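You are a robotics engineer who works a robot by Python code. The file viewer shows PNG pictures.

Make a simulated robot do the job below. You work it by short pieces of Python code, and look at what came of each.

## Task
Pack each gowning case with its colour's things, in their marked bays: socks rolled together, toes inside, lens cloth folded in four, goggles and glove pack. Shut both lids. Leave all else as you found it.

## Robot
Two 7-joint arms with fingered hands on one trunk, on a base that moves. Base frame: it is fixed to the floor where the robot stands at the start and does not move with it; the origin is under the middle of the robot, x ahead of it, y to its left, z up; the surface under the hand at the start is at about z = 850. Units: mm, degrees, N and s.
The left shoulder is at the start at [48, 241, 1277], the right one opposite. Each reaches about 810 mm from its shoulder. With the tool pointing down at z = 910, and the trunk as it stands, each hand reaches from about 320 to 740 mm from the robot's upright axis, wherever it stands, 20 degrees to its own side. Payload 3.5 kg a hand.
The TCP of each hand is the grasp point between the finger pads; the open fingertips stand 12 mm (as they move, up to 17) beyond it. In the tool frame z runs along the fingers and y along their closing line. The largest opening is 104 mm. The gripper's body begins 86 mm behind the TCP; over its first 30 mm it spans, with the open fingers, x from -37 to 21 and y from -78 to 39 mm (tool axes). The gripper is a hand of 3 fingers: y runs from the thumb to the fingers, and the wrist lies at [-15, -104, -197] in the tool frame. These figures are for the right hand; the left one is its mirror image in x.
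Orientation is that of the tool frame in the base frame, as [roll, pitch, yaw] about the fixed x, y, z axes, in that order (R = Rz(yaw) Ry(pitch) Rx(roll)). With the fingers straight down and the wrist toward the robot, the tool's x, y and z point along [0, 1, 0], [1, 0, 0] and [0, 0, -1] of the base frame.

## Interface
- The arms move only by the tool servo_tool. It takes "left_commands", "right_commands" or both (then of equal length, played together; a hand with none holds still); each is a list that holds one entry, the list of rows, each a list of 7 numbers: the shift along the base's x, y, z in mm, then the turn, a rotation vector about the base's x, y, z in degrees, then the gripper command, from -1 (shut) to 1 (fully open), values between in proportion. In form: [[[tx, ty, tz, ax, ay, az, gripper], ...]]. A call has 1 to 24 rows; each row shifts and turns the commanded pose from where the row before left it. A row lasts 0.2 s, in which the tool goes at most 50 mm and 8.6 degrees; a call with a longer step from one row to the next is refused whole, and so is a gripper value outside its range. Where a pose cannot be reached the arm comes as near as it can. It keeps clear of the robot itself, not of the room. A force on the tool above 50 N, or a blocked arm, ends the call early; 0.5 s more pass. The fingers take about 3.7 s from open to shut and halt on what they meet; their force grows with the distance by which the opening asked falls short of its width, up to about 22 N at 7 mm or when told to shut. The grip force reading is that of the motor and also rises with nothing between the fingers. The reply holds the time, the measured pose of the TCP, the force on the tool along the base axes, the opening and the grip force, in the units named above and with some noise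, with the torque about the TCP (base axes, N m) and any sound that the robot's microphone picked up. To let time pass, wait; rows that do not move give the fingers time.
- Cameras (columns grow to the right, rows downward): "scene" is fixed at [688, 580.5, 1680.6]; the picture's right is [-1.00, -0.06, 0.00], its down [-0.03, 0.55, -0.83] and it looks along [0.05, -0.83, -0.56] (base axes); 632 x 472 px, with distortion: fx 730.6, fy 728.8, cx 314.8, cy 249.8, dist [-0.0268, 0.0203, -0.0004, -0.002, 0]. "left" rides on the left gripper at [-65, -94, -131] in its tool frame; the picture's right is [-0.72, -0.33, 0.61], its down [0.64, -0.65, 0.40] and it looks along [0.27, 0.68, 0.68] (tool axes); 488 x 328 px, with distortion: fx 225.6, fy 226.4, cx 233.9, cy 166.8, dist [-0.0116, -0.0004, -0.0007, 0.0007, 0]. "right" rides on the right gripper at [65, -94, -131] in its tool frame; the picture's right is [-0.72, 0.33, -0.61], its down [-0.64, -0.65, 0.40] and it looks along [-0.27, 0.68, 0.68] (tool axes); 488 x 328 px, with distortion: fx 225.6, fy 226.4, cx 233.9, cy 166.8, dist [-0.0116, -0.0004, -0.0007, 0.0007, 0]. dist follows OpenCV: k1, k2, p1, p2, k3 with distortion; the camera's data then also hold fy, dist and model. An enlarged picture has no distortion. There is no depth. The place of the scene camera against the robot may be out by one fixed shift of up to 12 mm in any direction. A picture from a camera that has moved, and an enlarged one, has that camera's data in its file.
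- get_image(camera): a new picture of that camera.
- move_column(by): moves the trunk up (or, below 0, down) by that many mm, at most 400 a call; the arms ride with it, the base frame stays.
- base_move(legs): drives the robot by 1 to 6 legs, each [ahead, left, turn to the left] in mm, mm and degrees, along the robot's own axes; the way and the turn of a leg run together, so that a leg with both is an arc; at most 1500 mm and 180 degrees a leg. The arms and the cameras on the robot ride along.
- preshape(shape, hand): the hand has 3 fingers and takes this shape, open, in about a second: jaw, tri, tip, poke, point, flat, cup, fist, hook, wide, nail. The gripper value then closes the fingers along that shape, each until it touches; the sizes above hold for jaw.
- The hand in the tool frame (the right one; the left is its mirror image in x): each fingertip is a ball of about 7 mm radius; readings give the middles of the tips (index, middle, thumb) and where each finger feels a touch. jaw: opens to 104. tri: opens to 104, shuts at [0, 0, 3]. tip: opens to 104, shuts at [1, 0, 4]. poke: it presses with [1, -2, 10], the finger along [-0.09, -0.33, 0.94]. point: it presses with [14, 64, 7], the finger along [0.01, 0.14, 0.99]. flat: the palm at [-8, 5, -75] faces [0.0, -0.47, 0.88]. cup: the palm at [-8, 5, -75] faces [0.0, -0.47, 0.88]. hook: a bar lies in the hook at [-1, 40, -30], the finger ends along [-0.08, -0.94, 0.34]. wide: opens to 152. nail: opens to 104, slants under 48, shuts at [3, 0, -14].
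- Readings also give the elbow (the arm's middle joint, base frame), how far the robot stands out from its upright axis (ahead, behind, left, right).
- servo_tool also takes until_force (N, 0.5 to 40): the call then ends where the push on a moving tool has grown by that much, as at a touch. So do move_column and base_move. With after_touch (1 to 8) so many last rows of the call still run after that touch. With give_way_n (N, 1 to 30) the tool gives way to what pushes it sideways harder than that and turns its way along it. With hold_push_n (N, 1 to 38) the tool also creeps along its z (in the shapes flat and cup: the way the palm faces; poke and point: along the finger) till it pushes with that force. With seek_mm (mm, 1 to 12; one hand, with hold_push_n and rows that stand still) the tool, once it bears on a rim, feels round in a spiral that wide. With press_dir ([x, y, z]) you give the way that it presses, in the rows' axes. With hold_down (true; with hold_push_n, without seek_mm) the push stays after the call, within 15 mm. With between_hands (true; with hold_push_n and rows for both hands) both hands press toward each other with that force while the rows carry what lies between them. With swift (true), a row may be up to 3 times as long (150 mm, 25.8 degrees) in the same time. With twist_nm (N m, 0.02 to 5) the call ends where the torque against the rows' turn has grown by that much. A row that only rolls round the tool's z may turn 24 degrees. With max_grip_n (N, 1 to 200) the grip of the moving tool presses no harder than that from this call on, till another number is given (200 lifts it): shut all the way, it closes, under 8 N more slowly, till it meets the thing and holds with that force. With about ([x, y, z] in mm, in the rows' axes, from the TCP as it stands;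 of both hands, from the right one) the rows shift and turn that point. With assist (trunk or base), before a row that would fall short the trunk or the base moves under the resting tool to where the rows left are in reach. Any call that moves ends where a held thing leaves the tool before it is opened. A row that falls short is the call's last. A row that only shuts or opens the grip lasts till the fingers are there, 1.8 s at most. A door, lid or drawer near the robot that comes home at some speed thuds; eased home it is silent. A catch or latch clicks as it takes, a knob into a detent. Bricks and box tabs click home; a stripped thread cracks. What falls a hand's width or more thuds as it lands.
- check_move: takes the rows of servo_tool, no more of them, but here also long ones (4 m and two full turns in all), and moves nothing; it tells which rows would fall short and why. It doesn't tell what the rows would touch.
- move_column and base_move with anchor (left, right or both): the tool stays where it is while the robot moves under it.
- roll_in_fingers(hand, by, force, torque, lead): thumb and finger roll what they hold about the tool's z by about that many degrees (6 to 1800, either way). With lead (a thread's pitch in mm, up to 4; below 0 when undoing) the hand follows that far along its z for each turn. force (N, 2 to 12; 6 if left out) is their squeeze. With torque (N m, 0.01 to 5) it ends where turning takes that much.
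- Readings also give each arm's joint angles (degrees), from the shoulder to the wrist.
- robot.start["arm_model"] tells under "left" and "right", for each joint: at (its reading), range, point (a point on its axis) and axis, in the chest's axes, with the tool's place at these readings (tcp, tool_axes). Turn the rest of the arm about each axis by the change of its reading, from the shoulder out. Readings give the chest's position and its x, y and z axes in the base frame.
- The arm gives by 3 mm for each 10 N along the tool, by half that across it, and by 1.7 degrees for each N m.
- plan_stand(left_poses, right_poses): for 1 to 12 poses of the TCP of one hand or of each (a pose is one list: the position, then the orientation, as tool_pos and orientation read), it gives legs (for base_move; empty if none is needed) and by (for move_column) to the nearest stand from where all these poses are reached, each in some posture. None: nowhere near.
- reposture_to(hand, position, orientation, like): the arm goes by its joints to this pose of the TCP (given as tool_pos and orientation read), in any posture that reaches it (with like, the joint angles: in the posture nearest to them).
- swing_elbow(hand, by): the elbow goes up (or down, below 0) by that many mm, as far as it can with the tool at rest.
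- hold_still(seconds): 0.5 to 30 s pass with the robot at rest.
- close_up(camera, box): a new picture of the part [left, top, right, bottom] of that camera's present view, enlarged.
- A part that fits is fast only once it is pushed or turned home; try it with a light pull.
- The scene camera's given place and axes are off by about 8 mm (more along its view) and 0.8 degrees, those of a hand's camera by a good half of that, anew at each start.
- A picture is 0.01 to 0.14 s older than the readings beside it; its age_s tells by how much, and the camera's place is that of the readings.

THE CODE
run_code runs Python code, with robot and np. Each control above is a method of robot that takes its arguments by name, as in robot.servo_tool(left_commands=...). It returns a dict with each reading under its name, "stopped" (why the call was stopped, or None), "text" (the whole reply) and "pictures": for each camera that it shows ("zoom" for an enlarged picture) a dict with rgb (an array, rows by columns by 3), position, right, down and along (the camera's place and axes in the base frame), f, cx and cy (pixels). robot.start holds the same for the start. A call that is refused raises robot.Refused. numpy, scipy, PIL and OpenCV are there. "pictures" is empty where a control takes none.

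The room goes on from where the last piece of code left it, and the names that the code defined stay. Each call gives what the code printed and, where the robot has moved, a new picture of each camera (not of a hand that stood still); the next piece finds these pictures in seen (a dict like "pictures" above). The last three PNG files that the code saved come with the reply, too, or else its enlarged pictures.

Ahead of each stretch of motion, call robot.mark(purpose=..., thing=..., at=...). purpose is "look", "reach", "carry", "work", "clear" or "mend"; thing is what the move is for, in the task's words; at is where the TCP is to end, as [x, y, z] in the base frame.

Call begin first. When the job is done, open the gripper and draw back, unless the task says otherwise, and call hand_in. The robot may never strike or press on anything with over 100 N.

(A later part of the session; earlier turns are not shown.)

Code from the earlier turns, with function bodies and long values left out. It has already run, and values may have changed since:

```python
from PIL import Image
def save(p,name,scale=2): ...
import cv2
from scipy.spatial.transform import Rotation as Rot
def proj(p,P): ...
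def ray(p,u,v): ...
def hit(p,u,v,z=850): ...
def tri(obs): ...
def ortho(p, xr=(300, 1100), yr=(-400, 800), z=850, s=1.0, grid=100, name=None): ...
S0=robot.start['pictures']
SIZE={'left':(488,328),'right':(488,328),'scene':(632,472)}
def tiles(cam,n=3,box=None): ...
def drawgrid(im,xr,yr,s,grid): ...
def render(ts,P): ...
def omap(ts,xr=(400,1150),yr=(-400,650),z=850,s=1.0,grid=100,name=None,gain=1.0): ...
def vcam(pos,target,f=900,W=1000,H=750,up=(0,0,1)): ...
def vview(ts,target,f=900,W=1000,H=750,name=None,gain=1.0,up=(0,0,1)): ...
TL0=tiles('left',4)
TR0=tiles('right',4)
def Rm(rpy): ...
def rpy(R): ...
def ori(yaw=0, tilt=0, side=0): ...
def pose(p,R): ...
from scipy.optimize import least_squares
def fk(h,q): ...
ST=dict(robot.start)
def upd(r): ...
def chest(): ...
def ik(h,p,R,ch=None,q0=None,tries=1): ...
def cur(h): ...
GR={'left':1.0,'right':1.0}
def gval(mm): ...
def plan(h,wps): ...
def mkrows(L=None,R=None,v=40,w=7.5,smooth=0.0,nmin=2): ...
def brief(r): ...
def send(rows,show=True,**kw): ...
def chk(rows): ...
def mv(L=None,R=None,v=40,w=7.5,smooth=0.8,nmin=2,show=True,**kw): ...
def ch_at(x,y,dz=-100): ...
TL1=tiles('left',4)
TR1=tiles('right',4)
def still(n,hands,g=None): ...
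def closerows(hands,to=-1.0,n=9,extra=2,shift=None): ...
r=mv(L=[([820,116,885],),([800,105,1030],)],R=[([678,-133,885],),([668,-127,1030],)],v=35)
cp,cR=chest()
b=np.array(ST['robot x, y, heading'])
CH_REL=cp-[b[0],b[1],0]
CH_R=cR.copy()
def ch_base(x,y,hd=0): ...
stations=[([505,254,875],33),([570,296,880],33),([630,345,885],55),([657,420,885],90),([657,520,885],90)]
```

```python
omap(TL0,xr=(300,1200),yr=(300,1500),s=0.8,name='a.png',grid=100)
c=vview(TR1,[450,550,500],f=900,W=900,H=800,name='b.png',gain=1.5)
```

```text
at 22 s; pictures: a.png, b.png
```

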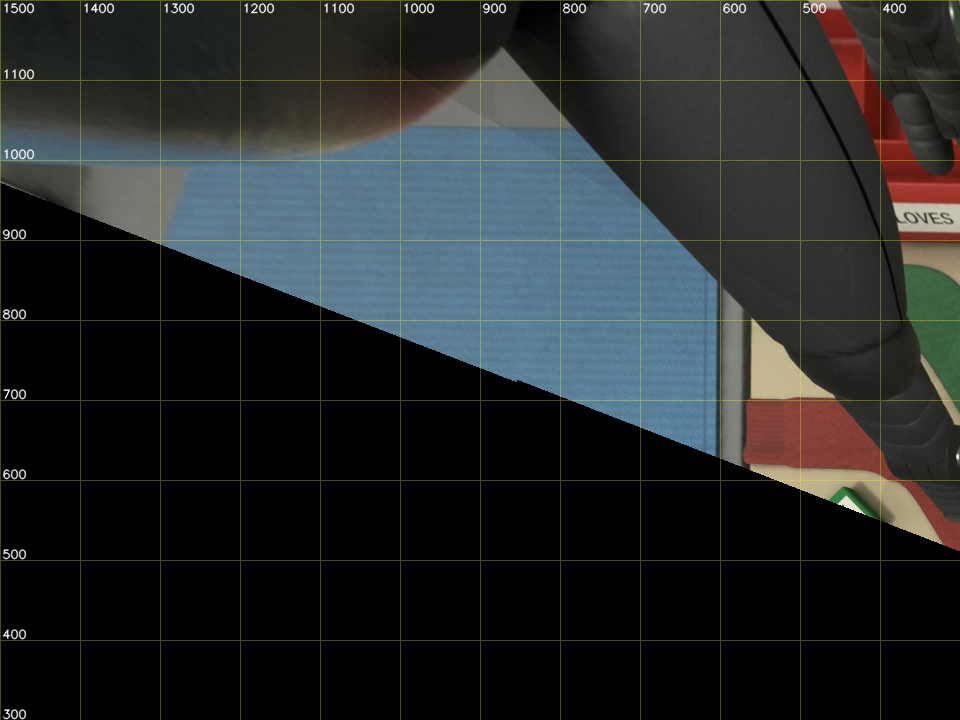

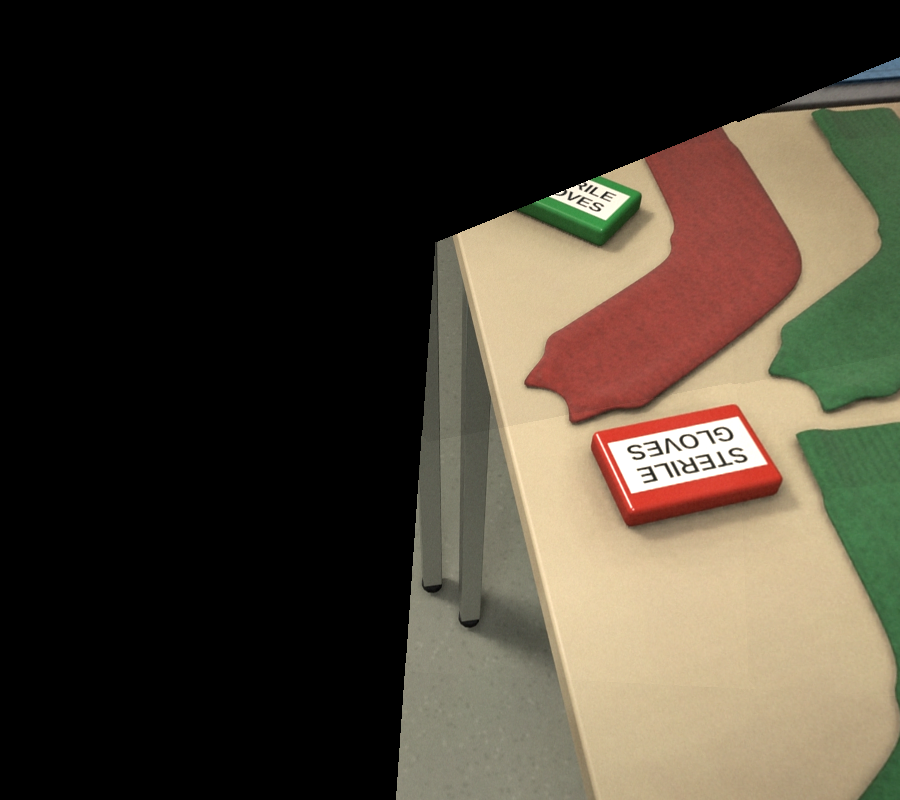

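```python
robot.mark(purpose='carry',thing='red sock',at=[708,590,1027])
r=upd(robot.base_move(legs=[[-92,485,0]])); brief(r)
TL=tiles('left',3); TR=tiles('right',3)
omap(TL,xr=(400,950),yr=(100,750),s=1.5,name='a.png',grid=50)
omap(TR,xr=(400,950),yr=(100,750),s=1.5,name='b.png',grid=50,gain=1.4)
```

```text
t=25.2 stop=None
  L p=[702.5, 592.1, 1026.1] o=[-179.9, -0.1, 0.4] F=[-0.1, -0.4, -0.1] open=5.7 gf=22.0 q=[82, 13, -33, 61, 77, -102, -51]
  R p=[571.5, 357.8, 1026.7] o=[180.0, 0.0, 123.3] F=[0.0, 0.6, -0.1] open=3.1 gf=22.0 q=[73, 40, -43, 128, 64, -96, 37] | robot x, y, heading: [116.4, 486.1, 0.5] | chest position: [175.3, 484.4, 1159.7]
at 26 s; pictures: scene, right, left, a.png, b.png
```

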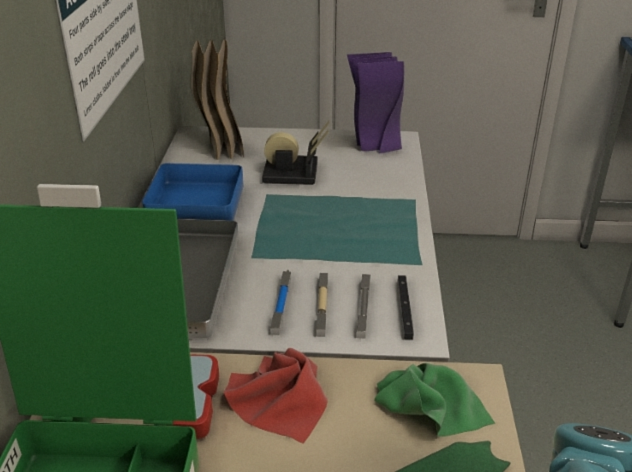

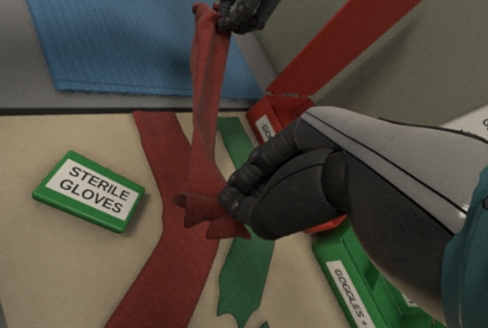

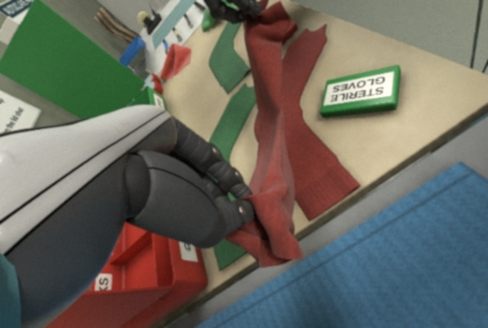

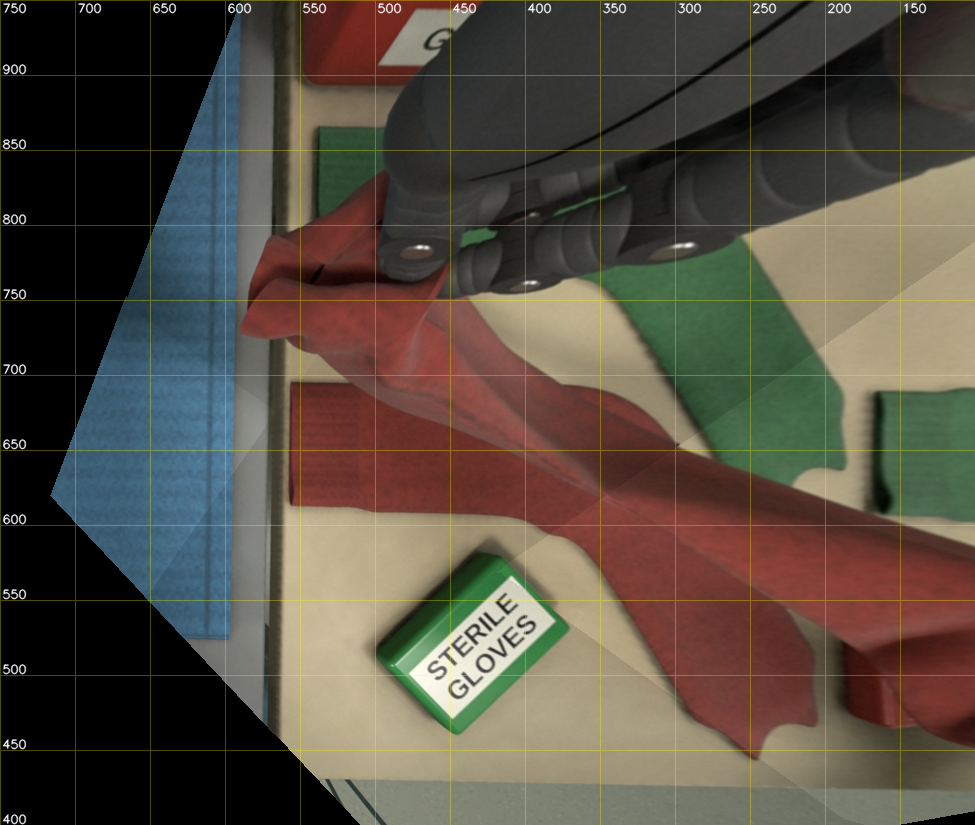

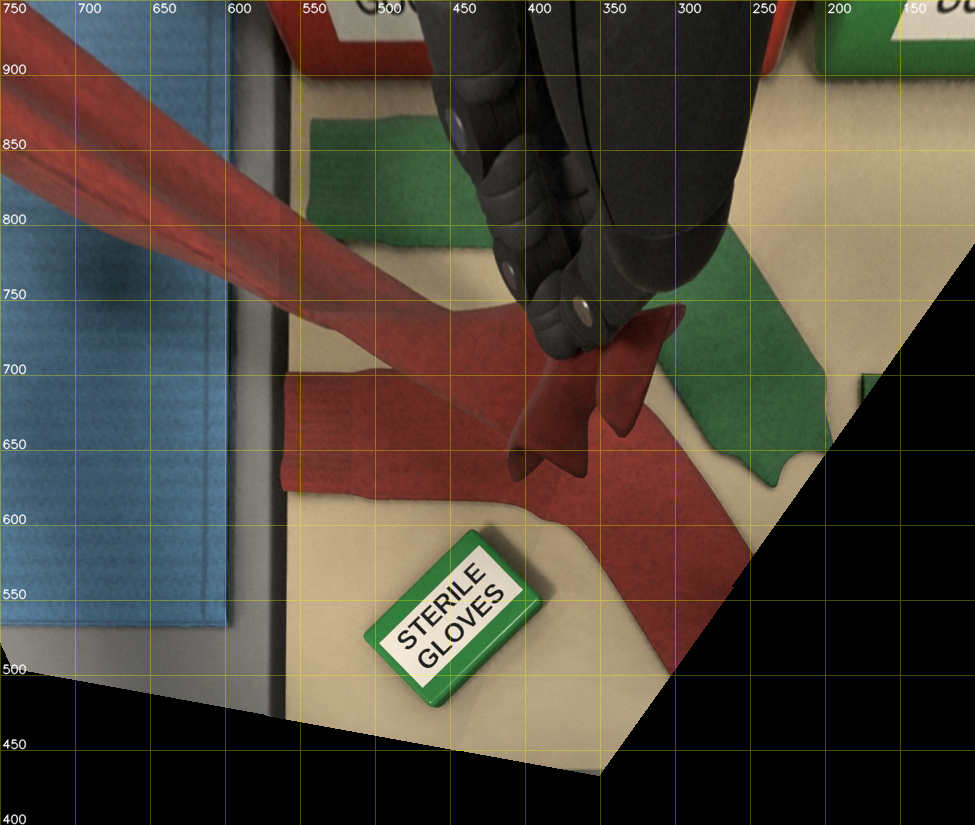

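```python
def camrel(h):
    p=S0[h]; tp=np.array(robot.start[h+'_tool_pos']); R=Rm(robot.start[h+'_orientation']).as_matrix()
    return R.T@(p['position']-tp)
CREL={h:camrel(h) for h in ('left','right')}
def campose(p): return np.array(p['position'],float), np.stack([p['right'],p['down'],p['along']],1)
def m2w(x1,y1,s): return lambda c,r:(x1-r/s,y1-c/s)
def pose_from_tool(h,tp,o):
    R=Rm(o).as_matrix(); R_0=Rm(robot.start[h+'_orientation']).as_matrix()
    return np.array(tp)+R@CREL[h], R@R_0.T@campose(S0[h])[1]
OBS=[]
def add(h,stand,cp_,f,d):
    for k,v in d.items(): OBS.append((h,stand,cp_[0],cp_[1],k,np.r_[f(*v),850.]))
add('left',0,campose(TL0[0]),m2w(1150,650,1.3),dict(gBLs1=(537,688),gBLs2=(587,657),rBRs1=(1035,696),rBRs2=(1085,666),rBRcb=(636,369),rBRcf=(635,473),gFRcb=(613,591),gFRcf=(611,695),rFLcb=(108,582),rFLcf=(104,686),rc=(1045,530)))
add('right',0,campose(TR0[0]),m2w(1150,400,1.5),dict(rBRs1=(815,795),rBRs2=(872,760),rBRcb=(351,428),rBRcf=(348,546),gFRs1=(790,1048),gFRs2=(847,1013),gFRcb=(327,680),rc=(824,604),gc=(902,1033)))
add('right',0,campose(TR1[0]),m2w(1150,700,1.3),dict(gBLs1=(604,686),gBLs2=(654,657),gBLcb=(205,372),rBRs1=(1096,689),rBRcb=(696,372),rBRcf=(694,473),gFRs1=(1075,909),gFRs2=(1125,877),gFRcb=(675,590),gFRcf=(673,692),rFLs1=(582,904),rFLs2=(633,874),rc=(1106,524),gc=(1172,895)))
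add('left',1,pose_from_tool('left',[811.0,172.2,1050.3],[-179.9,0.1,5.2]),m2w(1000,350,1.5),dict(rBRs1=(747,585),rBRs2=(807,550),rBRcb=(282,209),rBRcf=(282,330),gFRcb=(255,463),gBLs2=(224,541),rc=(757,390)))
add('right',1,pose_from_tool('right',[667.3,-148.1,1049.6],[-179.9,0,123.1]),m2w(1000,350,1.5),dict(rBRs1=(739,569),rBRs2=(796,533),rBRcb=(276,201),rBRcf=(272,319),gFRcb=(251,453),gFRcf=(246,571),gBLs1=(173,564),gBLs2=(229,529),rc=(749,377)))
add('left',2,campose(TL[0]),m2w(950,750,1.5),dict(rFLs1=(755,759),rFLs2=(816,725),rFLcb=(291,382),rFLcf=(291,505),gBLs2=(845,468),gBLcb=(319,127)))
add('right',2,campose(TR[0]),m2w(950,750,1.5),dict(rFLcb=(286,372),rFLcf=(282,490),gBLs1=(774,487),gBLcb=(311,119)))
omap(TL1,xr=(400,1000),yr=(-350,350),s=1.5,name='a.png',grid=50)
def solve(verbose=True):
    keys=sorted({o[4] for o in OBS}); ns=max(o[1] for o in OBS)
    x0=np.r_[np.zeros(12+3*ns),np.concatenate([np.mean([o[5][:2] for o in OBS if o[4]==k],0) for k in keys])]
    def res(x):
        out=[]
        for h,st,cp_,cR_,k,P in OBS:
            c=x[:6] if h=='left' else x[6:12]
            d=cR_.T@(P-cp_); d=cR_@Rot.from_rotvec(np.radians(c[3:])).apply(d); o=cp_+cR_@c[:3]
            X=o+d*(852-o[2])/d[2]
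            if st>0:
                s=x[12+3*(st-1):12+3*st]; a=np.radians(s[2]); v=X[:2]-[700,200]
                X=np.r_[X[:2]+s[:2]+a*np.array([-v[1],v[0]]),0]
            i=12+3*ns+2*keys.index(k); out+=list((X[:2]-x[i:i+2])/1.0)
        out+=list(x[:12]/np.array([3,3,3,.4,.4,.4]*2))+list(x[12:12+3*ns]/np.array([4,4,.4]*ns))
        return np.array(out)
    s=least_squares(res,x0,loss='soft_l1'); x=s.x
    if verbose:
        print('rms0',np.sqrt(np.mean(res(x0)[:2*len(OBS)]**2)),'rms',np.sqrt(np.mean(s.fun[:2*len(OBS)]**2)))
        print(np.round(x[:6],2).tolist(),np.round(x[6:12],2).tolist(),np.round(x[12:12+3*ns],2).tolist())
        print({k:x[12+3*ns+2*i:14+3*ns+2*i].round(1).tolist() for i,k in enumerate(keys)})
    return x
x=solve()
```

```text
rms0 2.6346049452471116 rms 0.8566288785452519
[-1.48, 3.31, 6.89, -0.33, 0.24, -0.87] [-3.12, 1.74, -0.71, 0.22, 0.14, -0.23] [-1.91, 0.48, 0.04, -4.35, -1.83, 0.09]
{'gBLcb': [857.3, 540.6], 'gBLs1': [617.8, 233.2], 'gBLs2': [641.2, 196.3], 'gFRcb': [691.8, 179.5], 'gFRcf': [613.3, 180.5], 'gFRs1': [449.0, -127.3], 'gFRs2': [473.0, -165.2], 'gc': [459.7, -201.4], 'rBRcb': [858.8, 164.5], 'rBRcf': [780.6, 165.3], 'rBRs1': [617.1, -142.8], 'rBRs2': [640.7, -180.7], 'rFLcb': [692.0, 556.0], 'rFLcf': [613.5, 557.5], 'rFLs1': [450.7, 248.6], 'rFLs2': [473.7, 209.8], 'rc': [743.9, -148.5]}
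at 26 s; pictures: a.png
```

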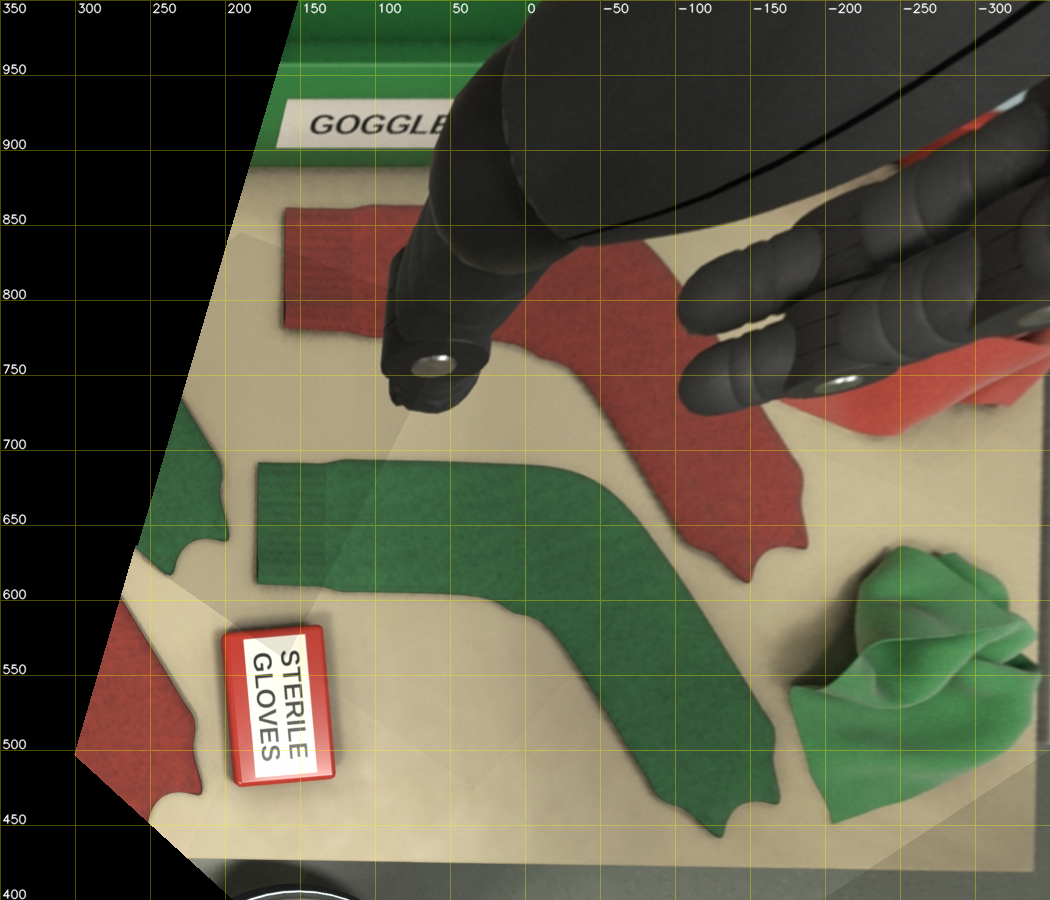

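```python
add('left',0,campose(TL1[0]),m2w(1000,350,1.5),dict(rBRs1=(747,582),rBRs2=(807,547),rBRcb=(285,209),rBRcf=(285,328),gFRcb=(258,463),gFRcf=(257,583),gFRs1=(722,837),gFRs2=(779,802),gBLs1=(170,574),gBLs2=(229,540),rFLs2=(202,794),gc=(832,823)))
x=solve()
CAL={'left':x[:6],'right':x[6:12]}
def fix(p,h):
    if h not in CAL or p.get('fixed'): return p
    c=CAL[h]; o,R=campose(p); R2=R@Rot.from_rotvec(np.radians(c[3:])).as_matrix()
    q=dict(p); q.update(position=o+R@c[:3],right=R2[:,0],down=R2[:,1],along=R2[:,2],fixed=True); return q
_tiles=tiles
def look(cam,n=3,box=None): return [fix(p,cam) for p in _tiles(cam,n,box)]
def zoom_at(cam,P,half=70):
    p=robot.get_image(camera=cam)['pictures'][cam]; u,v=proj(fix(p,cam),P); W,H=SIZE[cam]
    hw=half*W/H; l=int(np.clip(u-hw,0,W-2*hw)); t=int(np.clip(v-half,0,H-2*half))
    return look(cam,2,(l,t,l+2*hw,t+2*half))
TLf=[fix(p,'left') for p in TL]; TRf=[fix(p,'right') for p in TR]
omap(TLf,xr=(400,950),yr=(100,750),s=1.5,name='a.png',grid=50,z=852)
omap(TRf,xr=(400,950),yr=(100,750),s=1.5,name='b.png',grid=50,gain=1.4,z=852)
```

```text
rms0 2.872968537921814 rms 0.9229304254042097
[-0.75, 3.17, 5.58, -0.52, 0.0, -0.9] [-1.34, 1.56, 0.39, 0.36, -0.11, -0.32] [-2.89, 1.51, -0.0, -7.1, 0.34, 0.08]
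{'gBLcb': [855.6, 544.0], 'gBLs1': [616.8, 236.1], 'gBLs2': [640.2, 198.6], 'gFRcb': [690.9, 181.3], 'gFRcf': [612.3, 181.6], 'gFRs1': [449.8, -126.9], 'gFRs2': [473.8, -164.5], 'gc': [460.5, -200.4], 'rBRcb': [857.9, 166.7], 'rBRcf': [779.7, 166.7], 'rBRs1': [617.5, -141.3], 'rBRs2': [641.0, -179.1], 'rFLcb': [689.9, 559.4], 'rFLcf': [611.3, 560.7], 'rFLs1': [449.8, 250.4], 'rFLs2': [472.9, 212.2], 'rc': [744.1, -146.6]}
at 26 s; pictures: a.png, b.png
```

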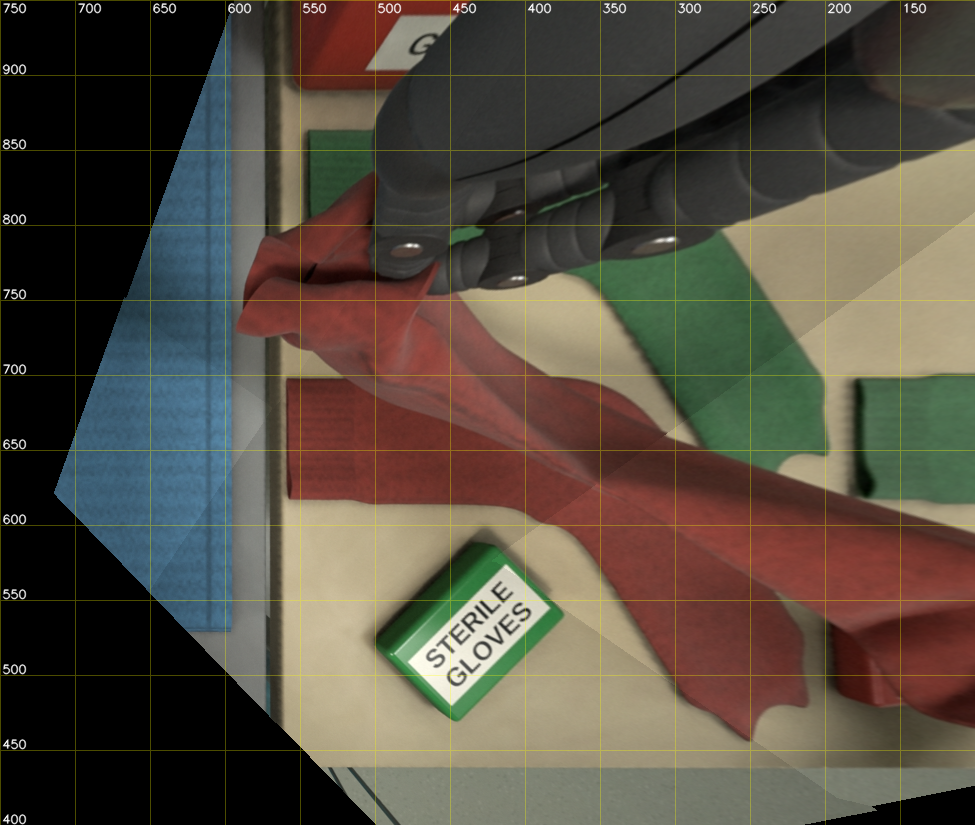

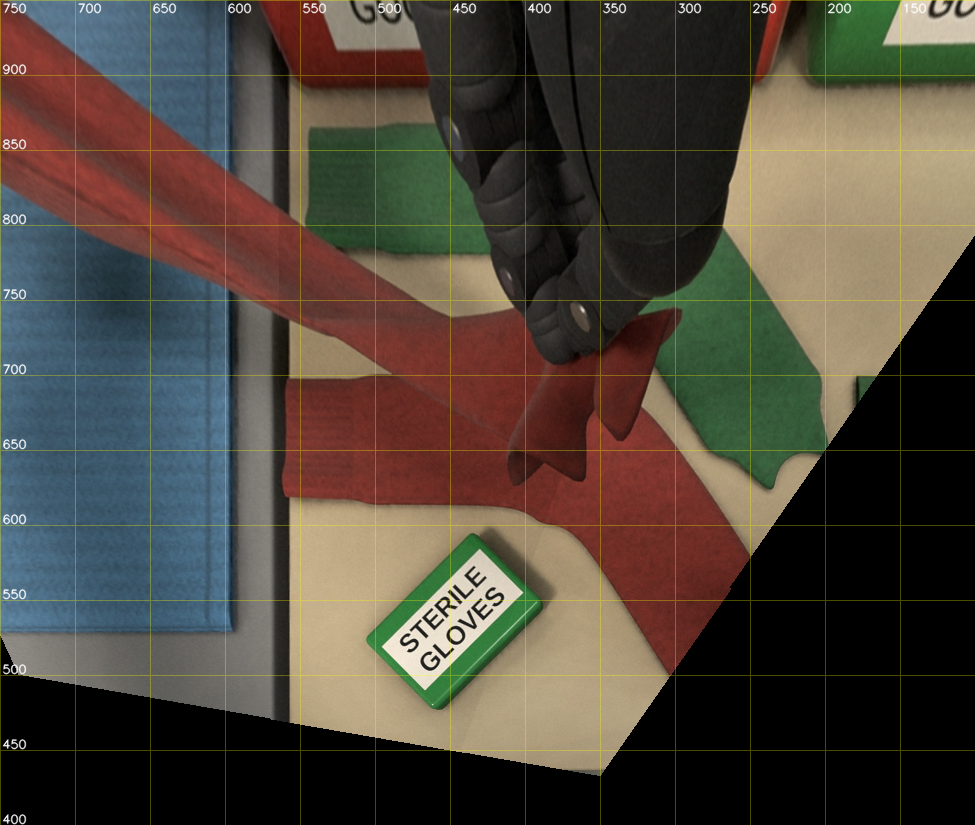

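```python
Lt=np.array([658,499,0.]); Rt=np.array([525.5,266.5,0.]); n=np.array([0.869,-0.495,0])
prof=[(105,990),(100,965),(72,950),(36,926),(12,895),(0,872)]
robot.mark(purpose='carry',thing='red sock',at=[658,499,872])
rows=mkrows(L=[(Lt+n*o+[0,0,z],) for o,z in prof],R=[(Rt+n*o+[0,0,z],) for o,z in prof],v=25,smooth=0.6)
chk(rows); r=send(rows)
TL=look('left',3); TR=look('right',3)
omap(TL,xr=(400,800),yr=(150,620),s=2,name='a.png',grid=50,z=855)
omap(TR,xr=(400,800),yr=(150,620),s=2,name='b.png',grid=50,gain=1.4,z=855)
```

```text
check: left hand would fall short: row 6, 7 (row 6: the arm is stretched; short by 5.0 mm and 0.0 degrees; another posture of the arm reaches the last pose; with assist the robot looks for a place from which the rows are in reach)
left fingertips at the last pose, as now bent (base frame): [[652.0, 489.0, 869.0], [669.0, 492.0, 870.0], [657.0, 501.0, 872.0]]
right fingertips at the last pose, as now bent (base frame): [[528.0, 275.0, 869.0], [537.0, 260.0, 870.0], [529.0, 267.0, 874.0]]
t=27.3 stop=None
  L p=[740.5, 471.0, 995.2] o=[-179.9, 0.0, 0.3] F=[-0.6, 0.0, -0.3] open=5.7 gf=21.8 q=[100, -12, -45, 9, 80, -84, -70]
  R p=[610.9, 232.8, 994.4] o=[-179.9, -0.1, 123.4] F=[-1.3, 0.0, -0.5] open=3.1 gf=22.1 q=[60, 59, -34, 118, 73, -81, 13] | left hand out of reach, approached as far as the arm can: row 6 (row 6: the arm is stretched; short by 5.0 mm and 0.0 degrees) | left joints allow a turn about the tool's z of: [0.0, 0.0] | right joints allow a turn about the tool's z of: [170.0, -180.0] | robot x, y, heading: [116.3, 486.4, 0.5] | chest position: [175.4, 484.5, 1159.2]
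at 28 s; pictures: scene, right, left, a.png, b.png
```

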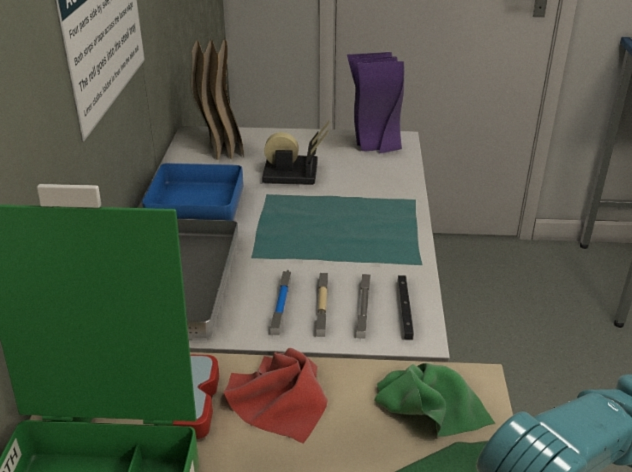

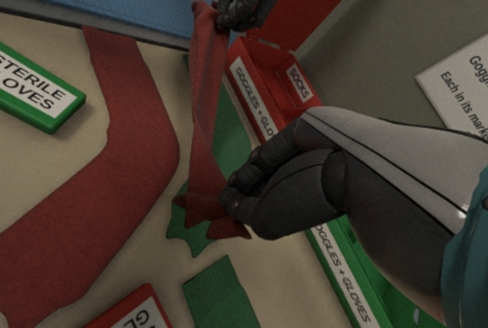

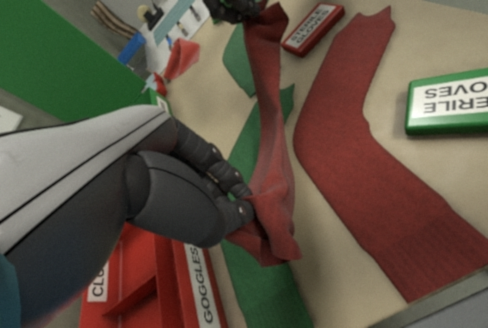

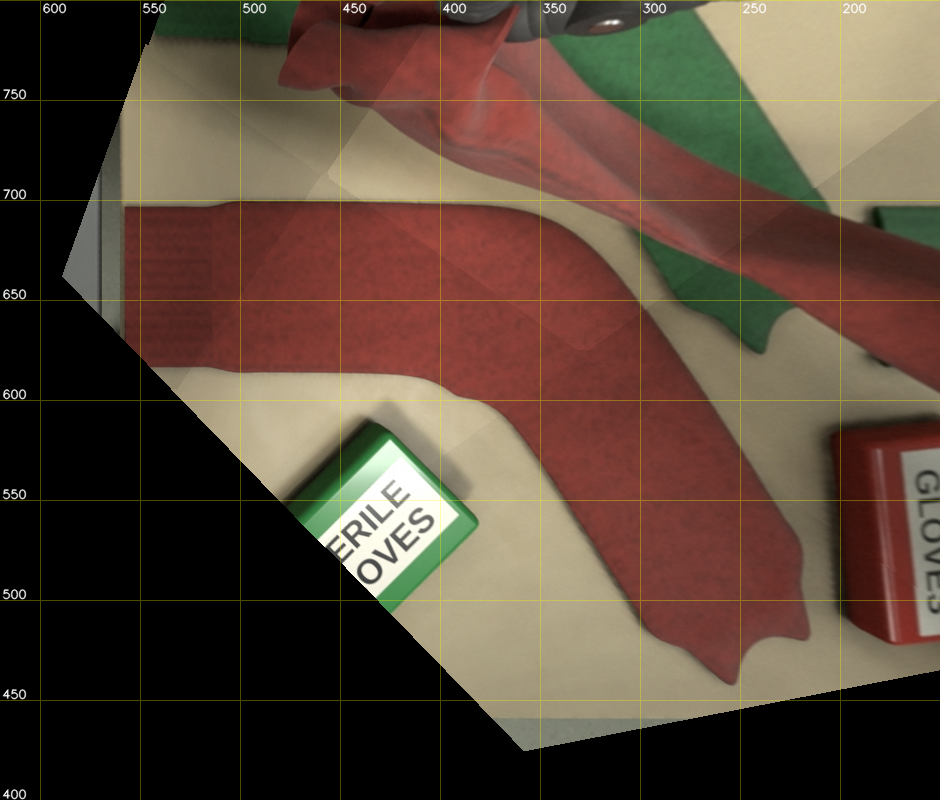

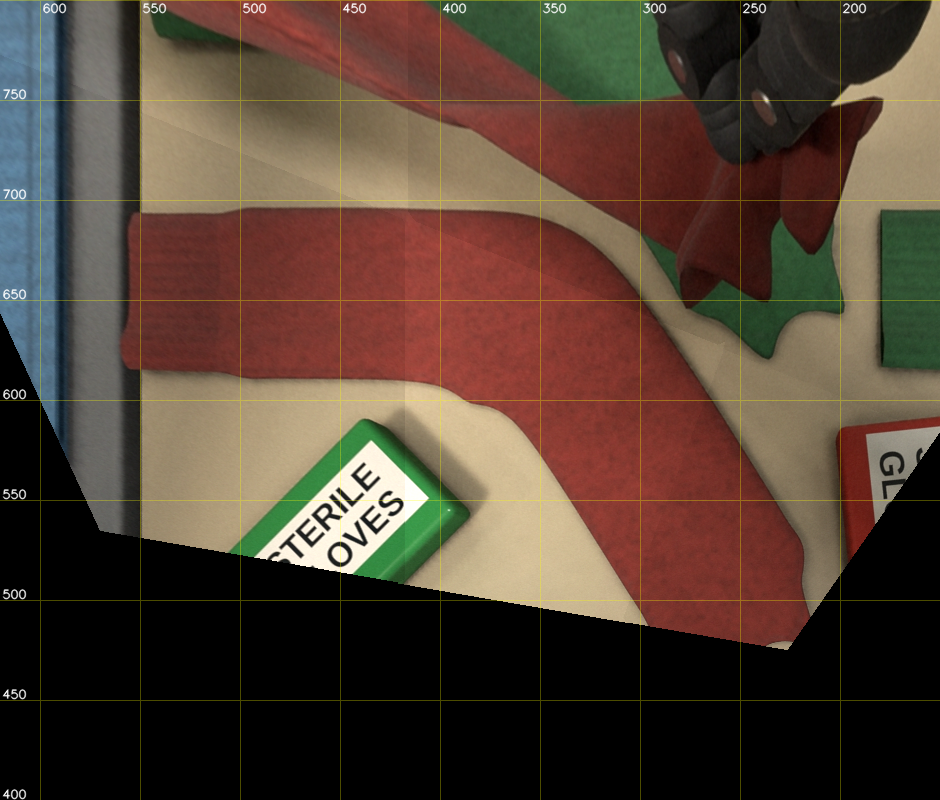

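```python
def pmap(ts,o,ex,ez,w=(-50,330),h=(-150,40),s=2.5,name=None,gain=1.0):
    a=np.arange(w[0],w[1],1/s); b=np.arange(h[1],h[0],-1/s); A,B=np.meshgrid(a,b)
    P=np.array(o,float)+A[...,None]*np.array(ex)+B[...,None]*np.array(ez)
    im=np.clip(render(ts,P)*gain,0,255).astype(np.uint8)
    for t in range(int(np.ceil(w[0]/25)*25),int(w[1]),25):
        c=int((t-w[0])*s); cv2.line(im,(c,0),(c,8),(255,255,0),1); cv2.putText(im,str(t),(c+2,18),0,0.35,(255,255,255),1,cv2.LINE_AA)
    for t in range(int(np.ceil(h[0]/25)*25),int(h[1]),25):
        r_=int((h[1]-t)*s); cv2.line(im,(0,r_),(im.shape[1],r_),(200,200,0),1); cv2.putText(im,str(t),(2,r_-2),0,0.35,(255,255,255),1,cv2.LINE_AA)
    if name: Image.fromarray(im).save(name)
    else: return im
a=cur('right')[0]; b=cur('left')[0]; ex=(b-a)/np.linalg.norm(b-a)
Image.fromarray(np.vstack([pmap(TL,a,ex,[0,0,1]),pmap(TR,a,ex,[0,0,1],gain=1.4)])).save('a.png')
```

```text
at 28 s; pictures: a.png
```

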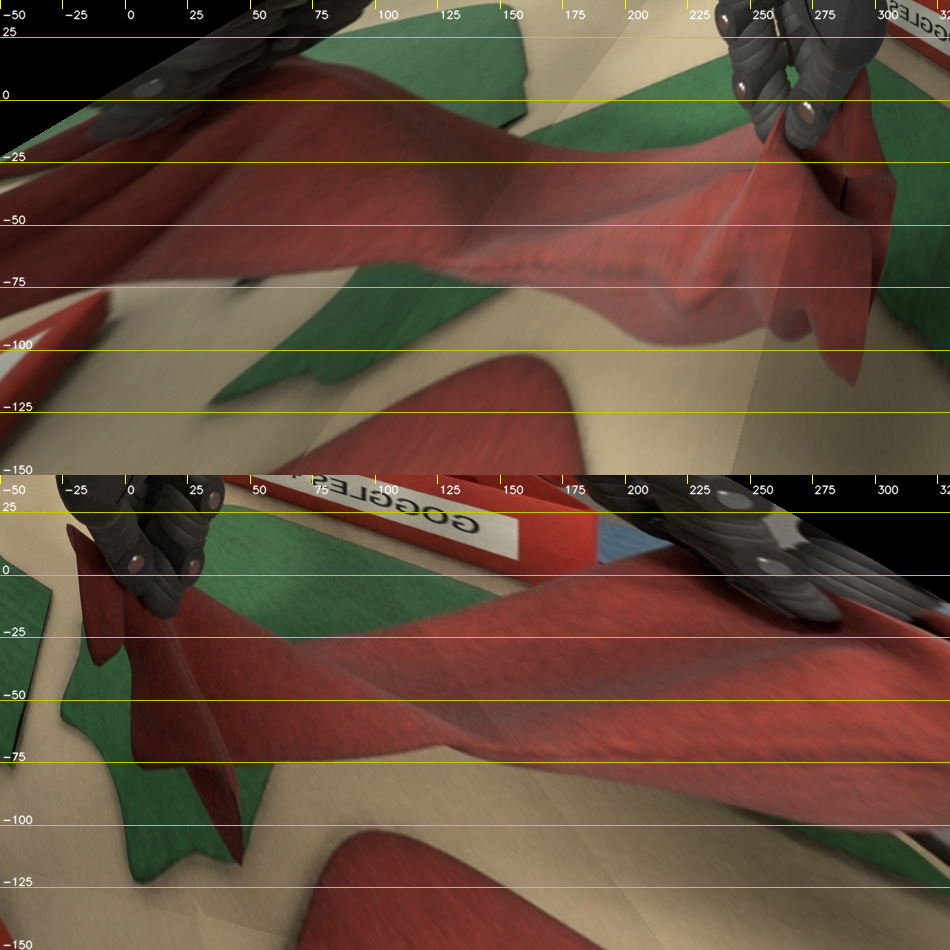

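```python
def go(L=None,R=None,v=40,w=7.5,smooth=0.8,nmin=2,show=True,**kw):
    rows=mkrows(L,R,v,w,smooth,nmin)
    N=len(next(iter(rows.values())))
    import io,contextlib
    with contextlib.redirect_stdout(io.StringIO()): c=chk(rows)
    if 'every row is in reach' not in c['text']: raise Exception(c['text'])
    return send(rows,show=show,**kw)
prof=[(66,965),(42,935),(16,900),(0,873)]
robot.mark(purpose='carry',thing='red sock',at=[658,499,873])
r=go(L=[(Lt+n*o+[0,0,z],) for o,z in prof],R=[(Rt+n*o+[0,0,z],) for o,z in prof],v=20,smooth=0.6)
TL=look('left',3); TR=look('right',3)
omap(TL,xr=(400,800),yr=(150,620),s=2,name='a.png',grid=50,z=855)
omap(TR,xr=(400,800),yr=(150,620),s=2,name='b.png',grid=50,gain=1.4,z=855)
```

```text
t=30.0 stop=None
  L p=[658.5, 498.5, 872.7] o=[-179.9, -0.1, 0.5] F=[0.0, 0.0, 0.3] open=5.5 gf=22.1 q=[70, 14, -56, 72, 80, -76, -45]
  R p=[525.4, 267.1, 873.5] o=[180.0, 0.0, 123.3] F=[0.2, -0.5, 0.6] open=3.1 gf=21.8 q=[35, 66, -38, 136, 51, -64, 27] | left joints allow a turn about the tool's z of: [40.0, -180.0] | right joints allow a turn about the tool's z of: [60.0, -220.0] | robot x, y, heading: [116.3, 486.4, 0.5] | chest position: [175.4, 484.5, 1159.7]
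at 30 s; pictures: scene, right, left, a.png, b.png
```

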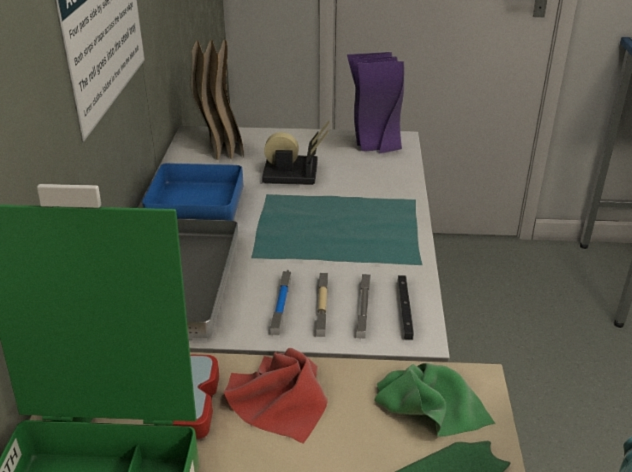

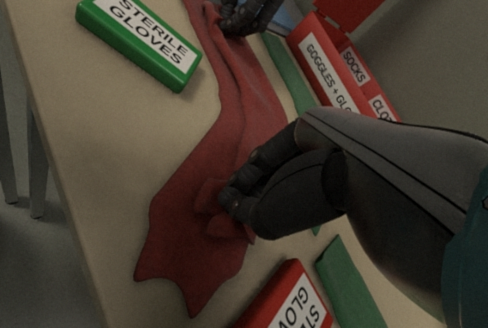

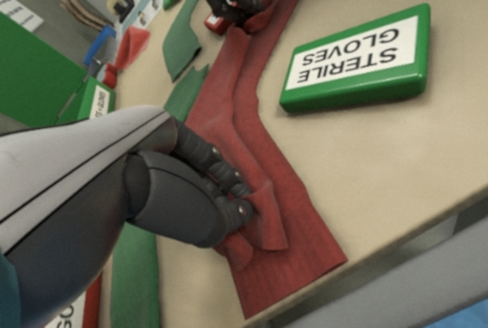

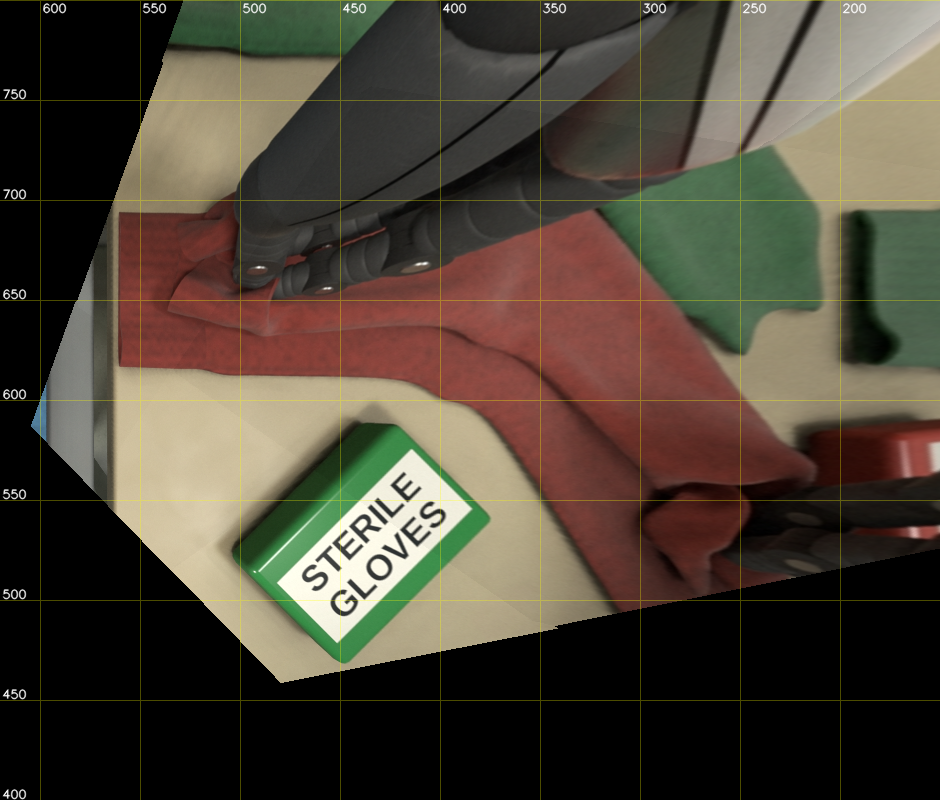

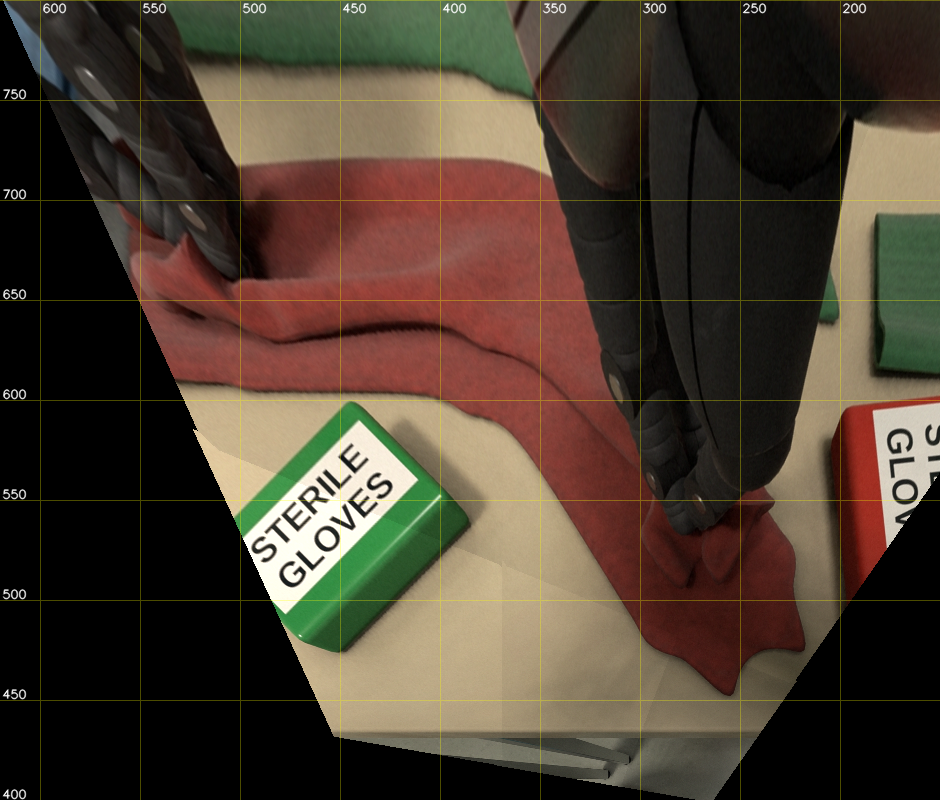

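```python
u=np.array([0.84,0.545,0])
robot.mark(purpose='carry',thing='red sock',at=[642,520,878])
r=go(L=[([642,522,880],)],R=[([494,268,880],)],v=10)
TL=look('left',3); TR=look('right',3)
omap(TL,xr=(400,800),yr=(150,620),s=2,name='a.png',grid=50,z=855)
omap(TR,xr=(400,800),yr=(150,620),s=2,name='b.png',grid=50,gain=1.4,z=855)
```

```text
t=31.4 stop=None
  L p=[642.1, 521.8, 880.0] o=[-179.9, -0.1, 0.5] F=[0.1, -0.4, -0.2] open=5.5 gf=22.4 q=[68, 19, -54, 80, 80, -77, -42]
  R p=[494.5, 267.3, 879.9] o=[180.0, 0.1, 123.3] F=[0.7, 0.1, -1.2] open=3.1 gf=21.8 q=[31, 71, -37, 143, 49, -63, 32] | left joints allow a turn about the tool's z of: [60.0, -120.0] | right joints allow a turn about the tool's z of: [0.0, -230.0] | robot x, y, heading: [116.3, 486.4, 0.5] | chest position: [175.4, 484.5, 1159.7]
at 31 s; pictures: scene, right, left, a.png, b.png
```

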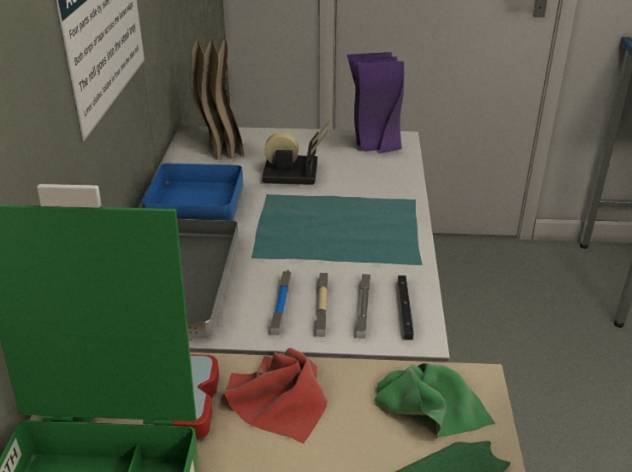

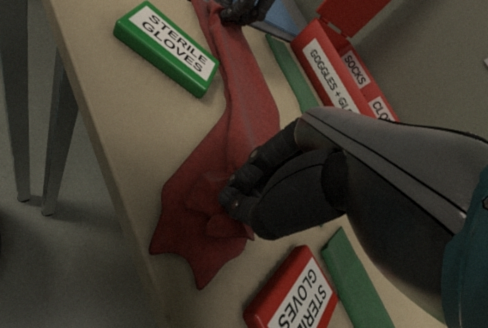

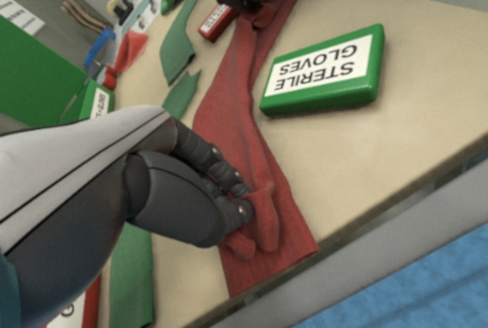

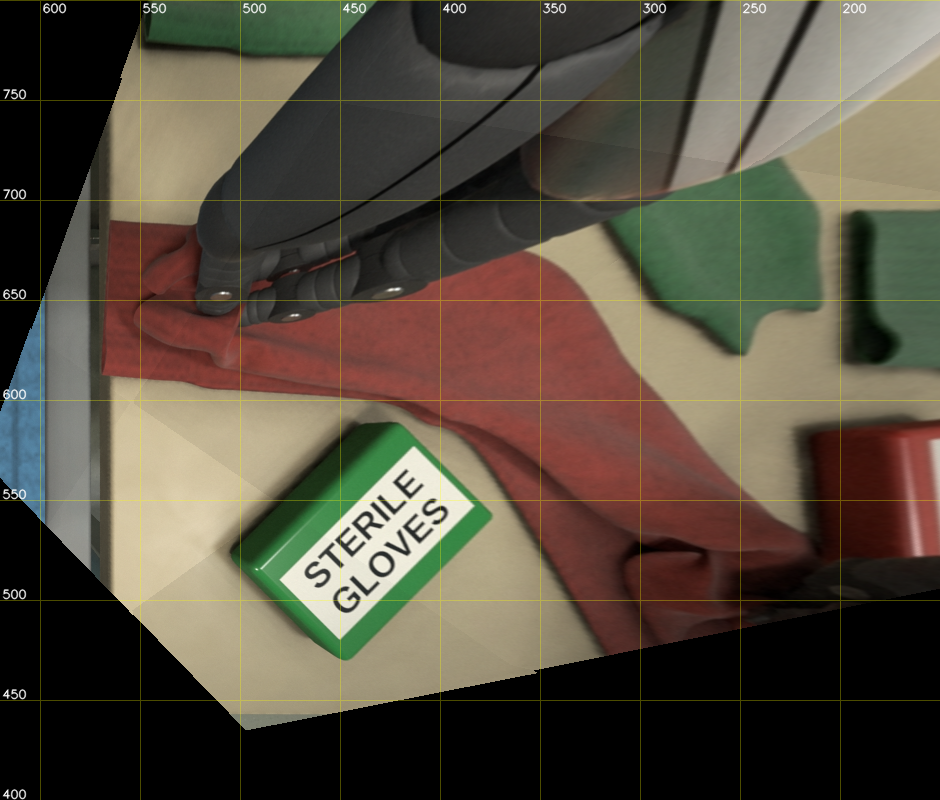

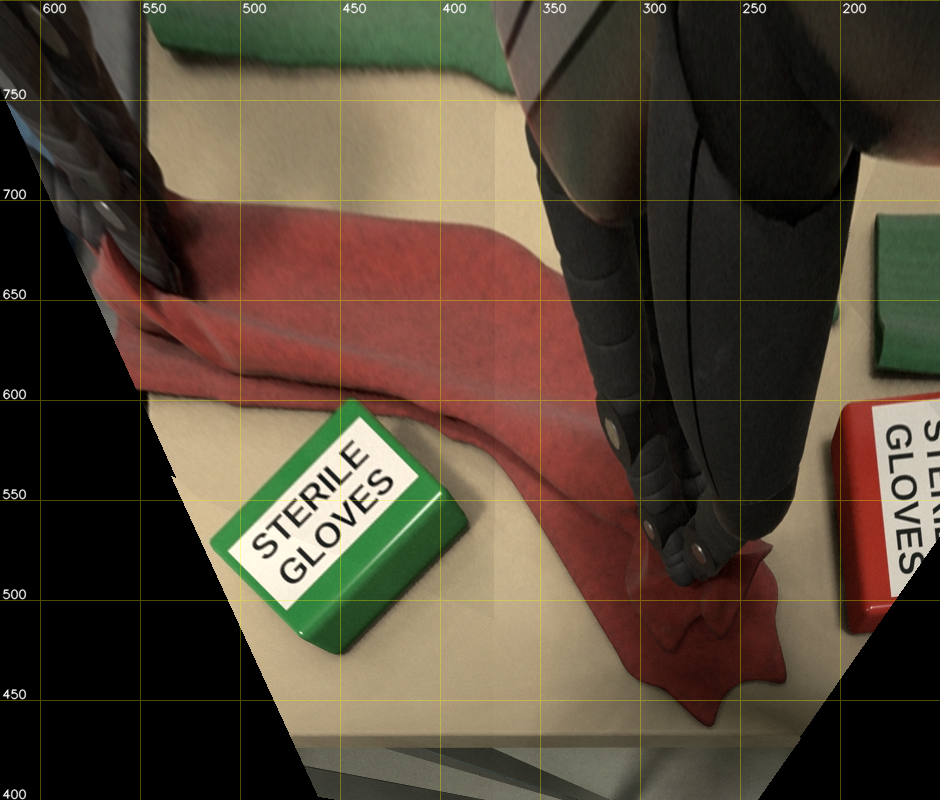

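```python
robot.mark(purpose='clear',thing='red sock',at=[650,525,900])
r=go(L=[([651,515,870],)],R=[([497,269,870],)],v=10,show=False)
r=go(L=[([651,528,870],None,50)],R=[([487,263,870],None,50)],v=2,nmin=7,show=False)
r=go(L=[([651,528,905],)],R=[([487,263,905],)],v=20)
TL=look('left',3); TR=look('right',3)
omap(TL,xr=(400,800),yr=(150,620),s=2,name='a.png',grid=50,z=855)
omap(TR,xr=(400,800),yr=(150,620),s=2,name='b.png',grid=50,gain=1.4,z=855)
```

```text
Traceback (most recent call last):
  File "code24", line 5, in <module>
    r=go(L=[([651,528,905],)],R=[([487,263,905],)],v=20)
  File "code22", line 7, in go
    if 'every row is in reach' not in c['text']: raise Exception(c['text'])
                                                 ^^^^^^^^^^^^^^^^^^^^^^^^^^
Exception: right hand would fall short: row 1, 2 (row 1: joint 4 at its end (1 is at the shoulder); short by 8.0 mm and 0.0 degrees; the last pose is in reach with the trunk moved by 50.0 mm; with assist the robot looks for a place from which the rows are in reach)
left fingertips at the last pose, as now bent (base frame): [[646.0, 496.0, 901.0], [663.0, 496.0, 901.0], [651.0, 561.0, 903.0]]
right fingertips at the last pose, as now bent (base frame): [[509.0, 286.0, 902.0], [519.0, 271.0, 902.0], [459.0, 244.0, 903.0]]
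at 35 s; pictures: scene, right, left
```

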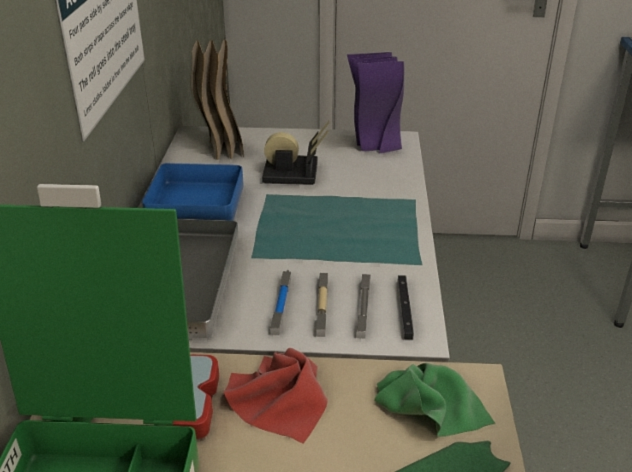

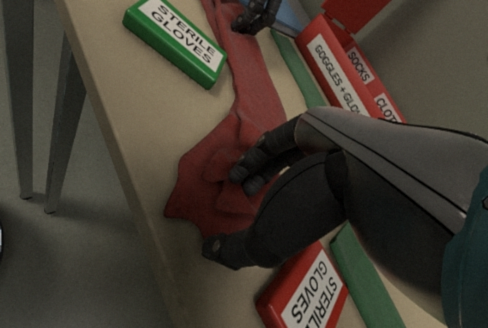

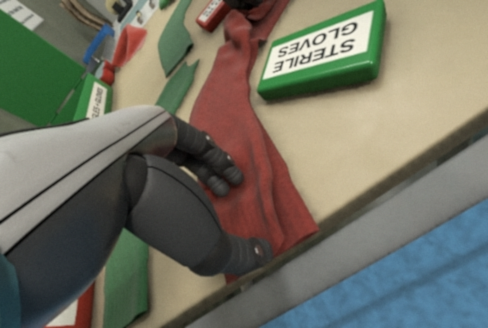

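```python
brief(ST|{'text':''})
TL=look('left',4); TR=look('right',4)
omap(TL,xr=(400,800),yr=(150,620),s=2,name='a.png',grid=50,z=855)
omap(TR,xr=(400,800),yr=(150,620),s=2,name='b.png',grid=50,gain=1.6,z=855)
c=vview(TR,[510,285,860],f=1200,W=1000,H=800,name='c.png',gain=2.0)
```

```text
t=34.5 stop=None
  L p=[651.0, 528.2, 868.7] o=[-179.9, -0.1, 0.4] F=[0.0, -0.3, -0.3] open=46.9 gf=0.0 q=[68, 19, -54, 77, 81, -77, -45]
  R p=[487.8, 263.9, 869.3] o=[180.0, 0.1, 123.3] F=[0.2, 0.3, 0.2] open=47.5 gf=0.1 q=[28, 73, -37, 143, 47, -60, 33] |
at 35 s; pictures: a.png, b.png, c.png
```

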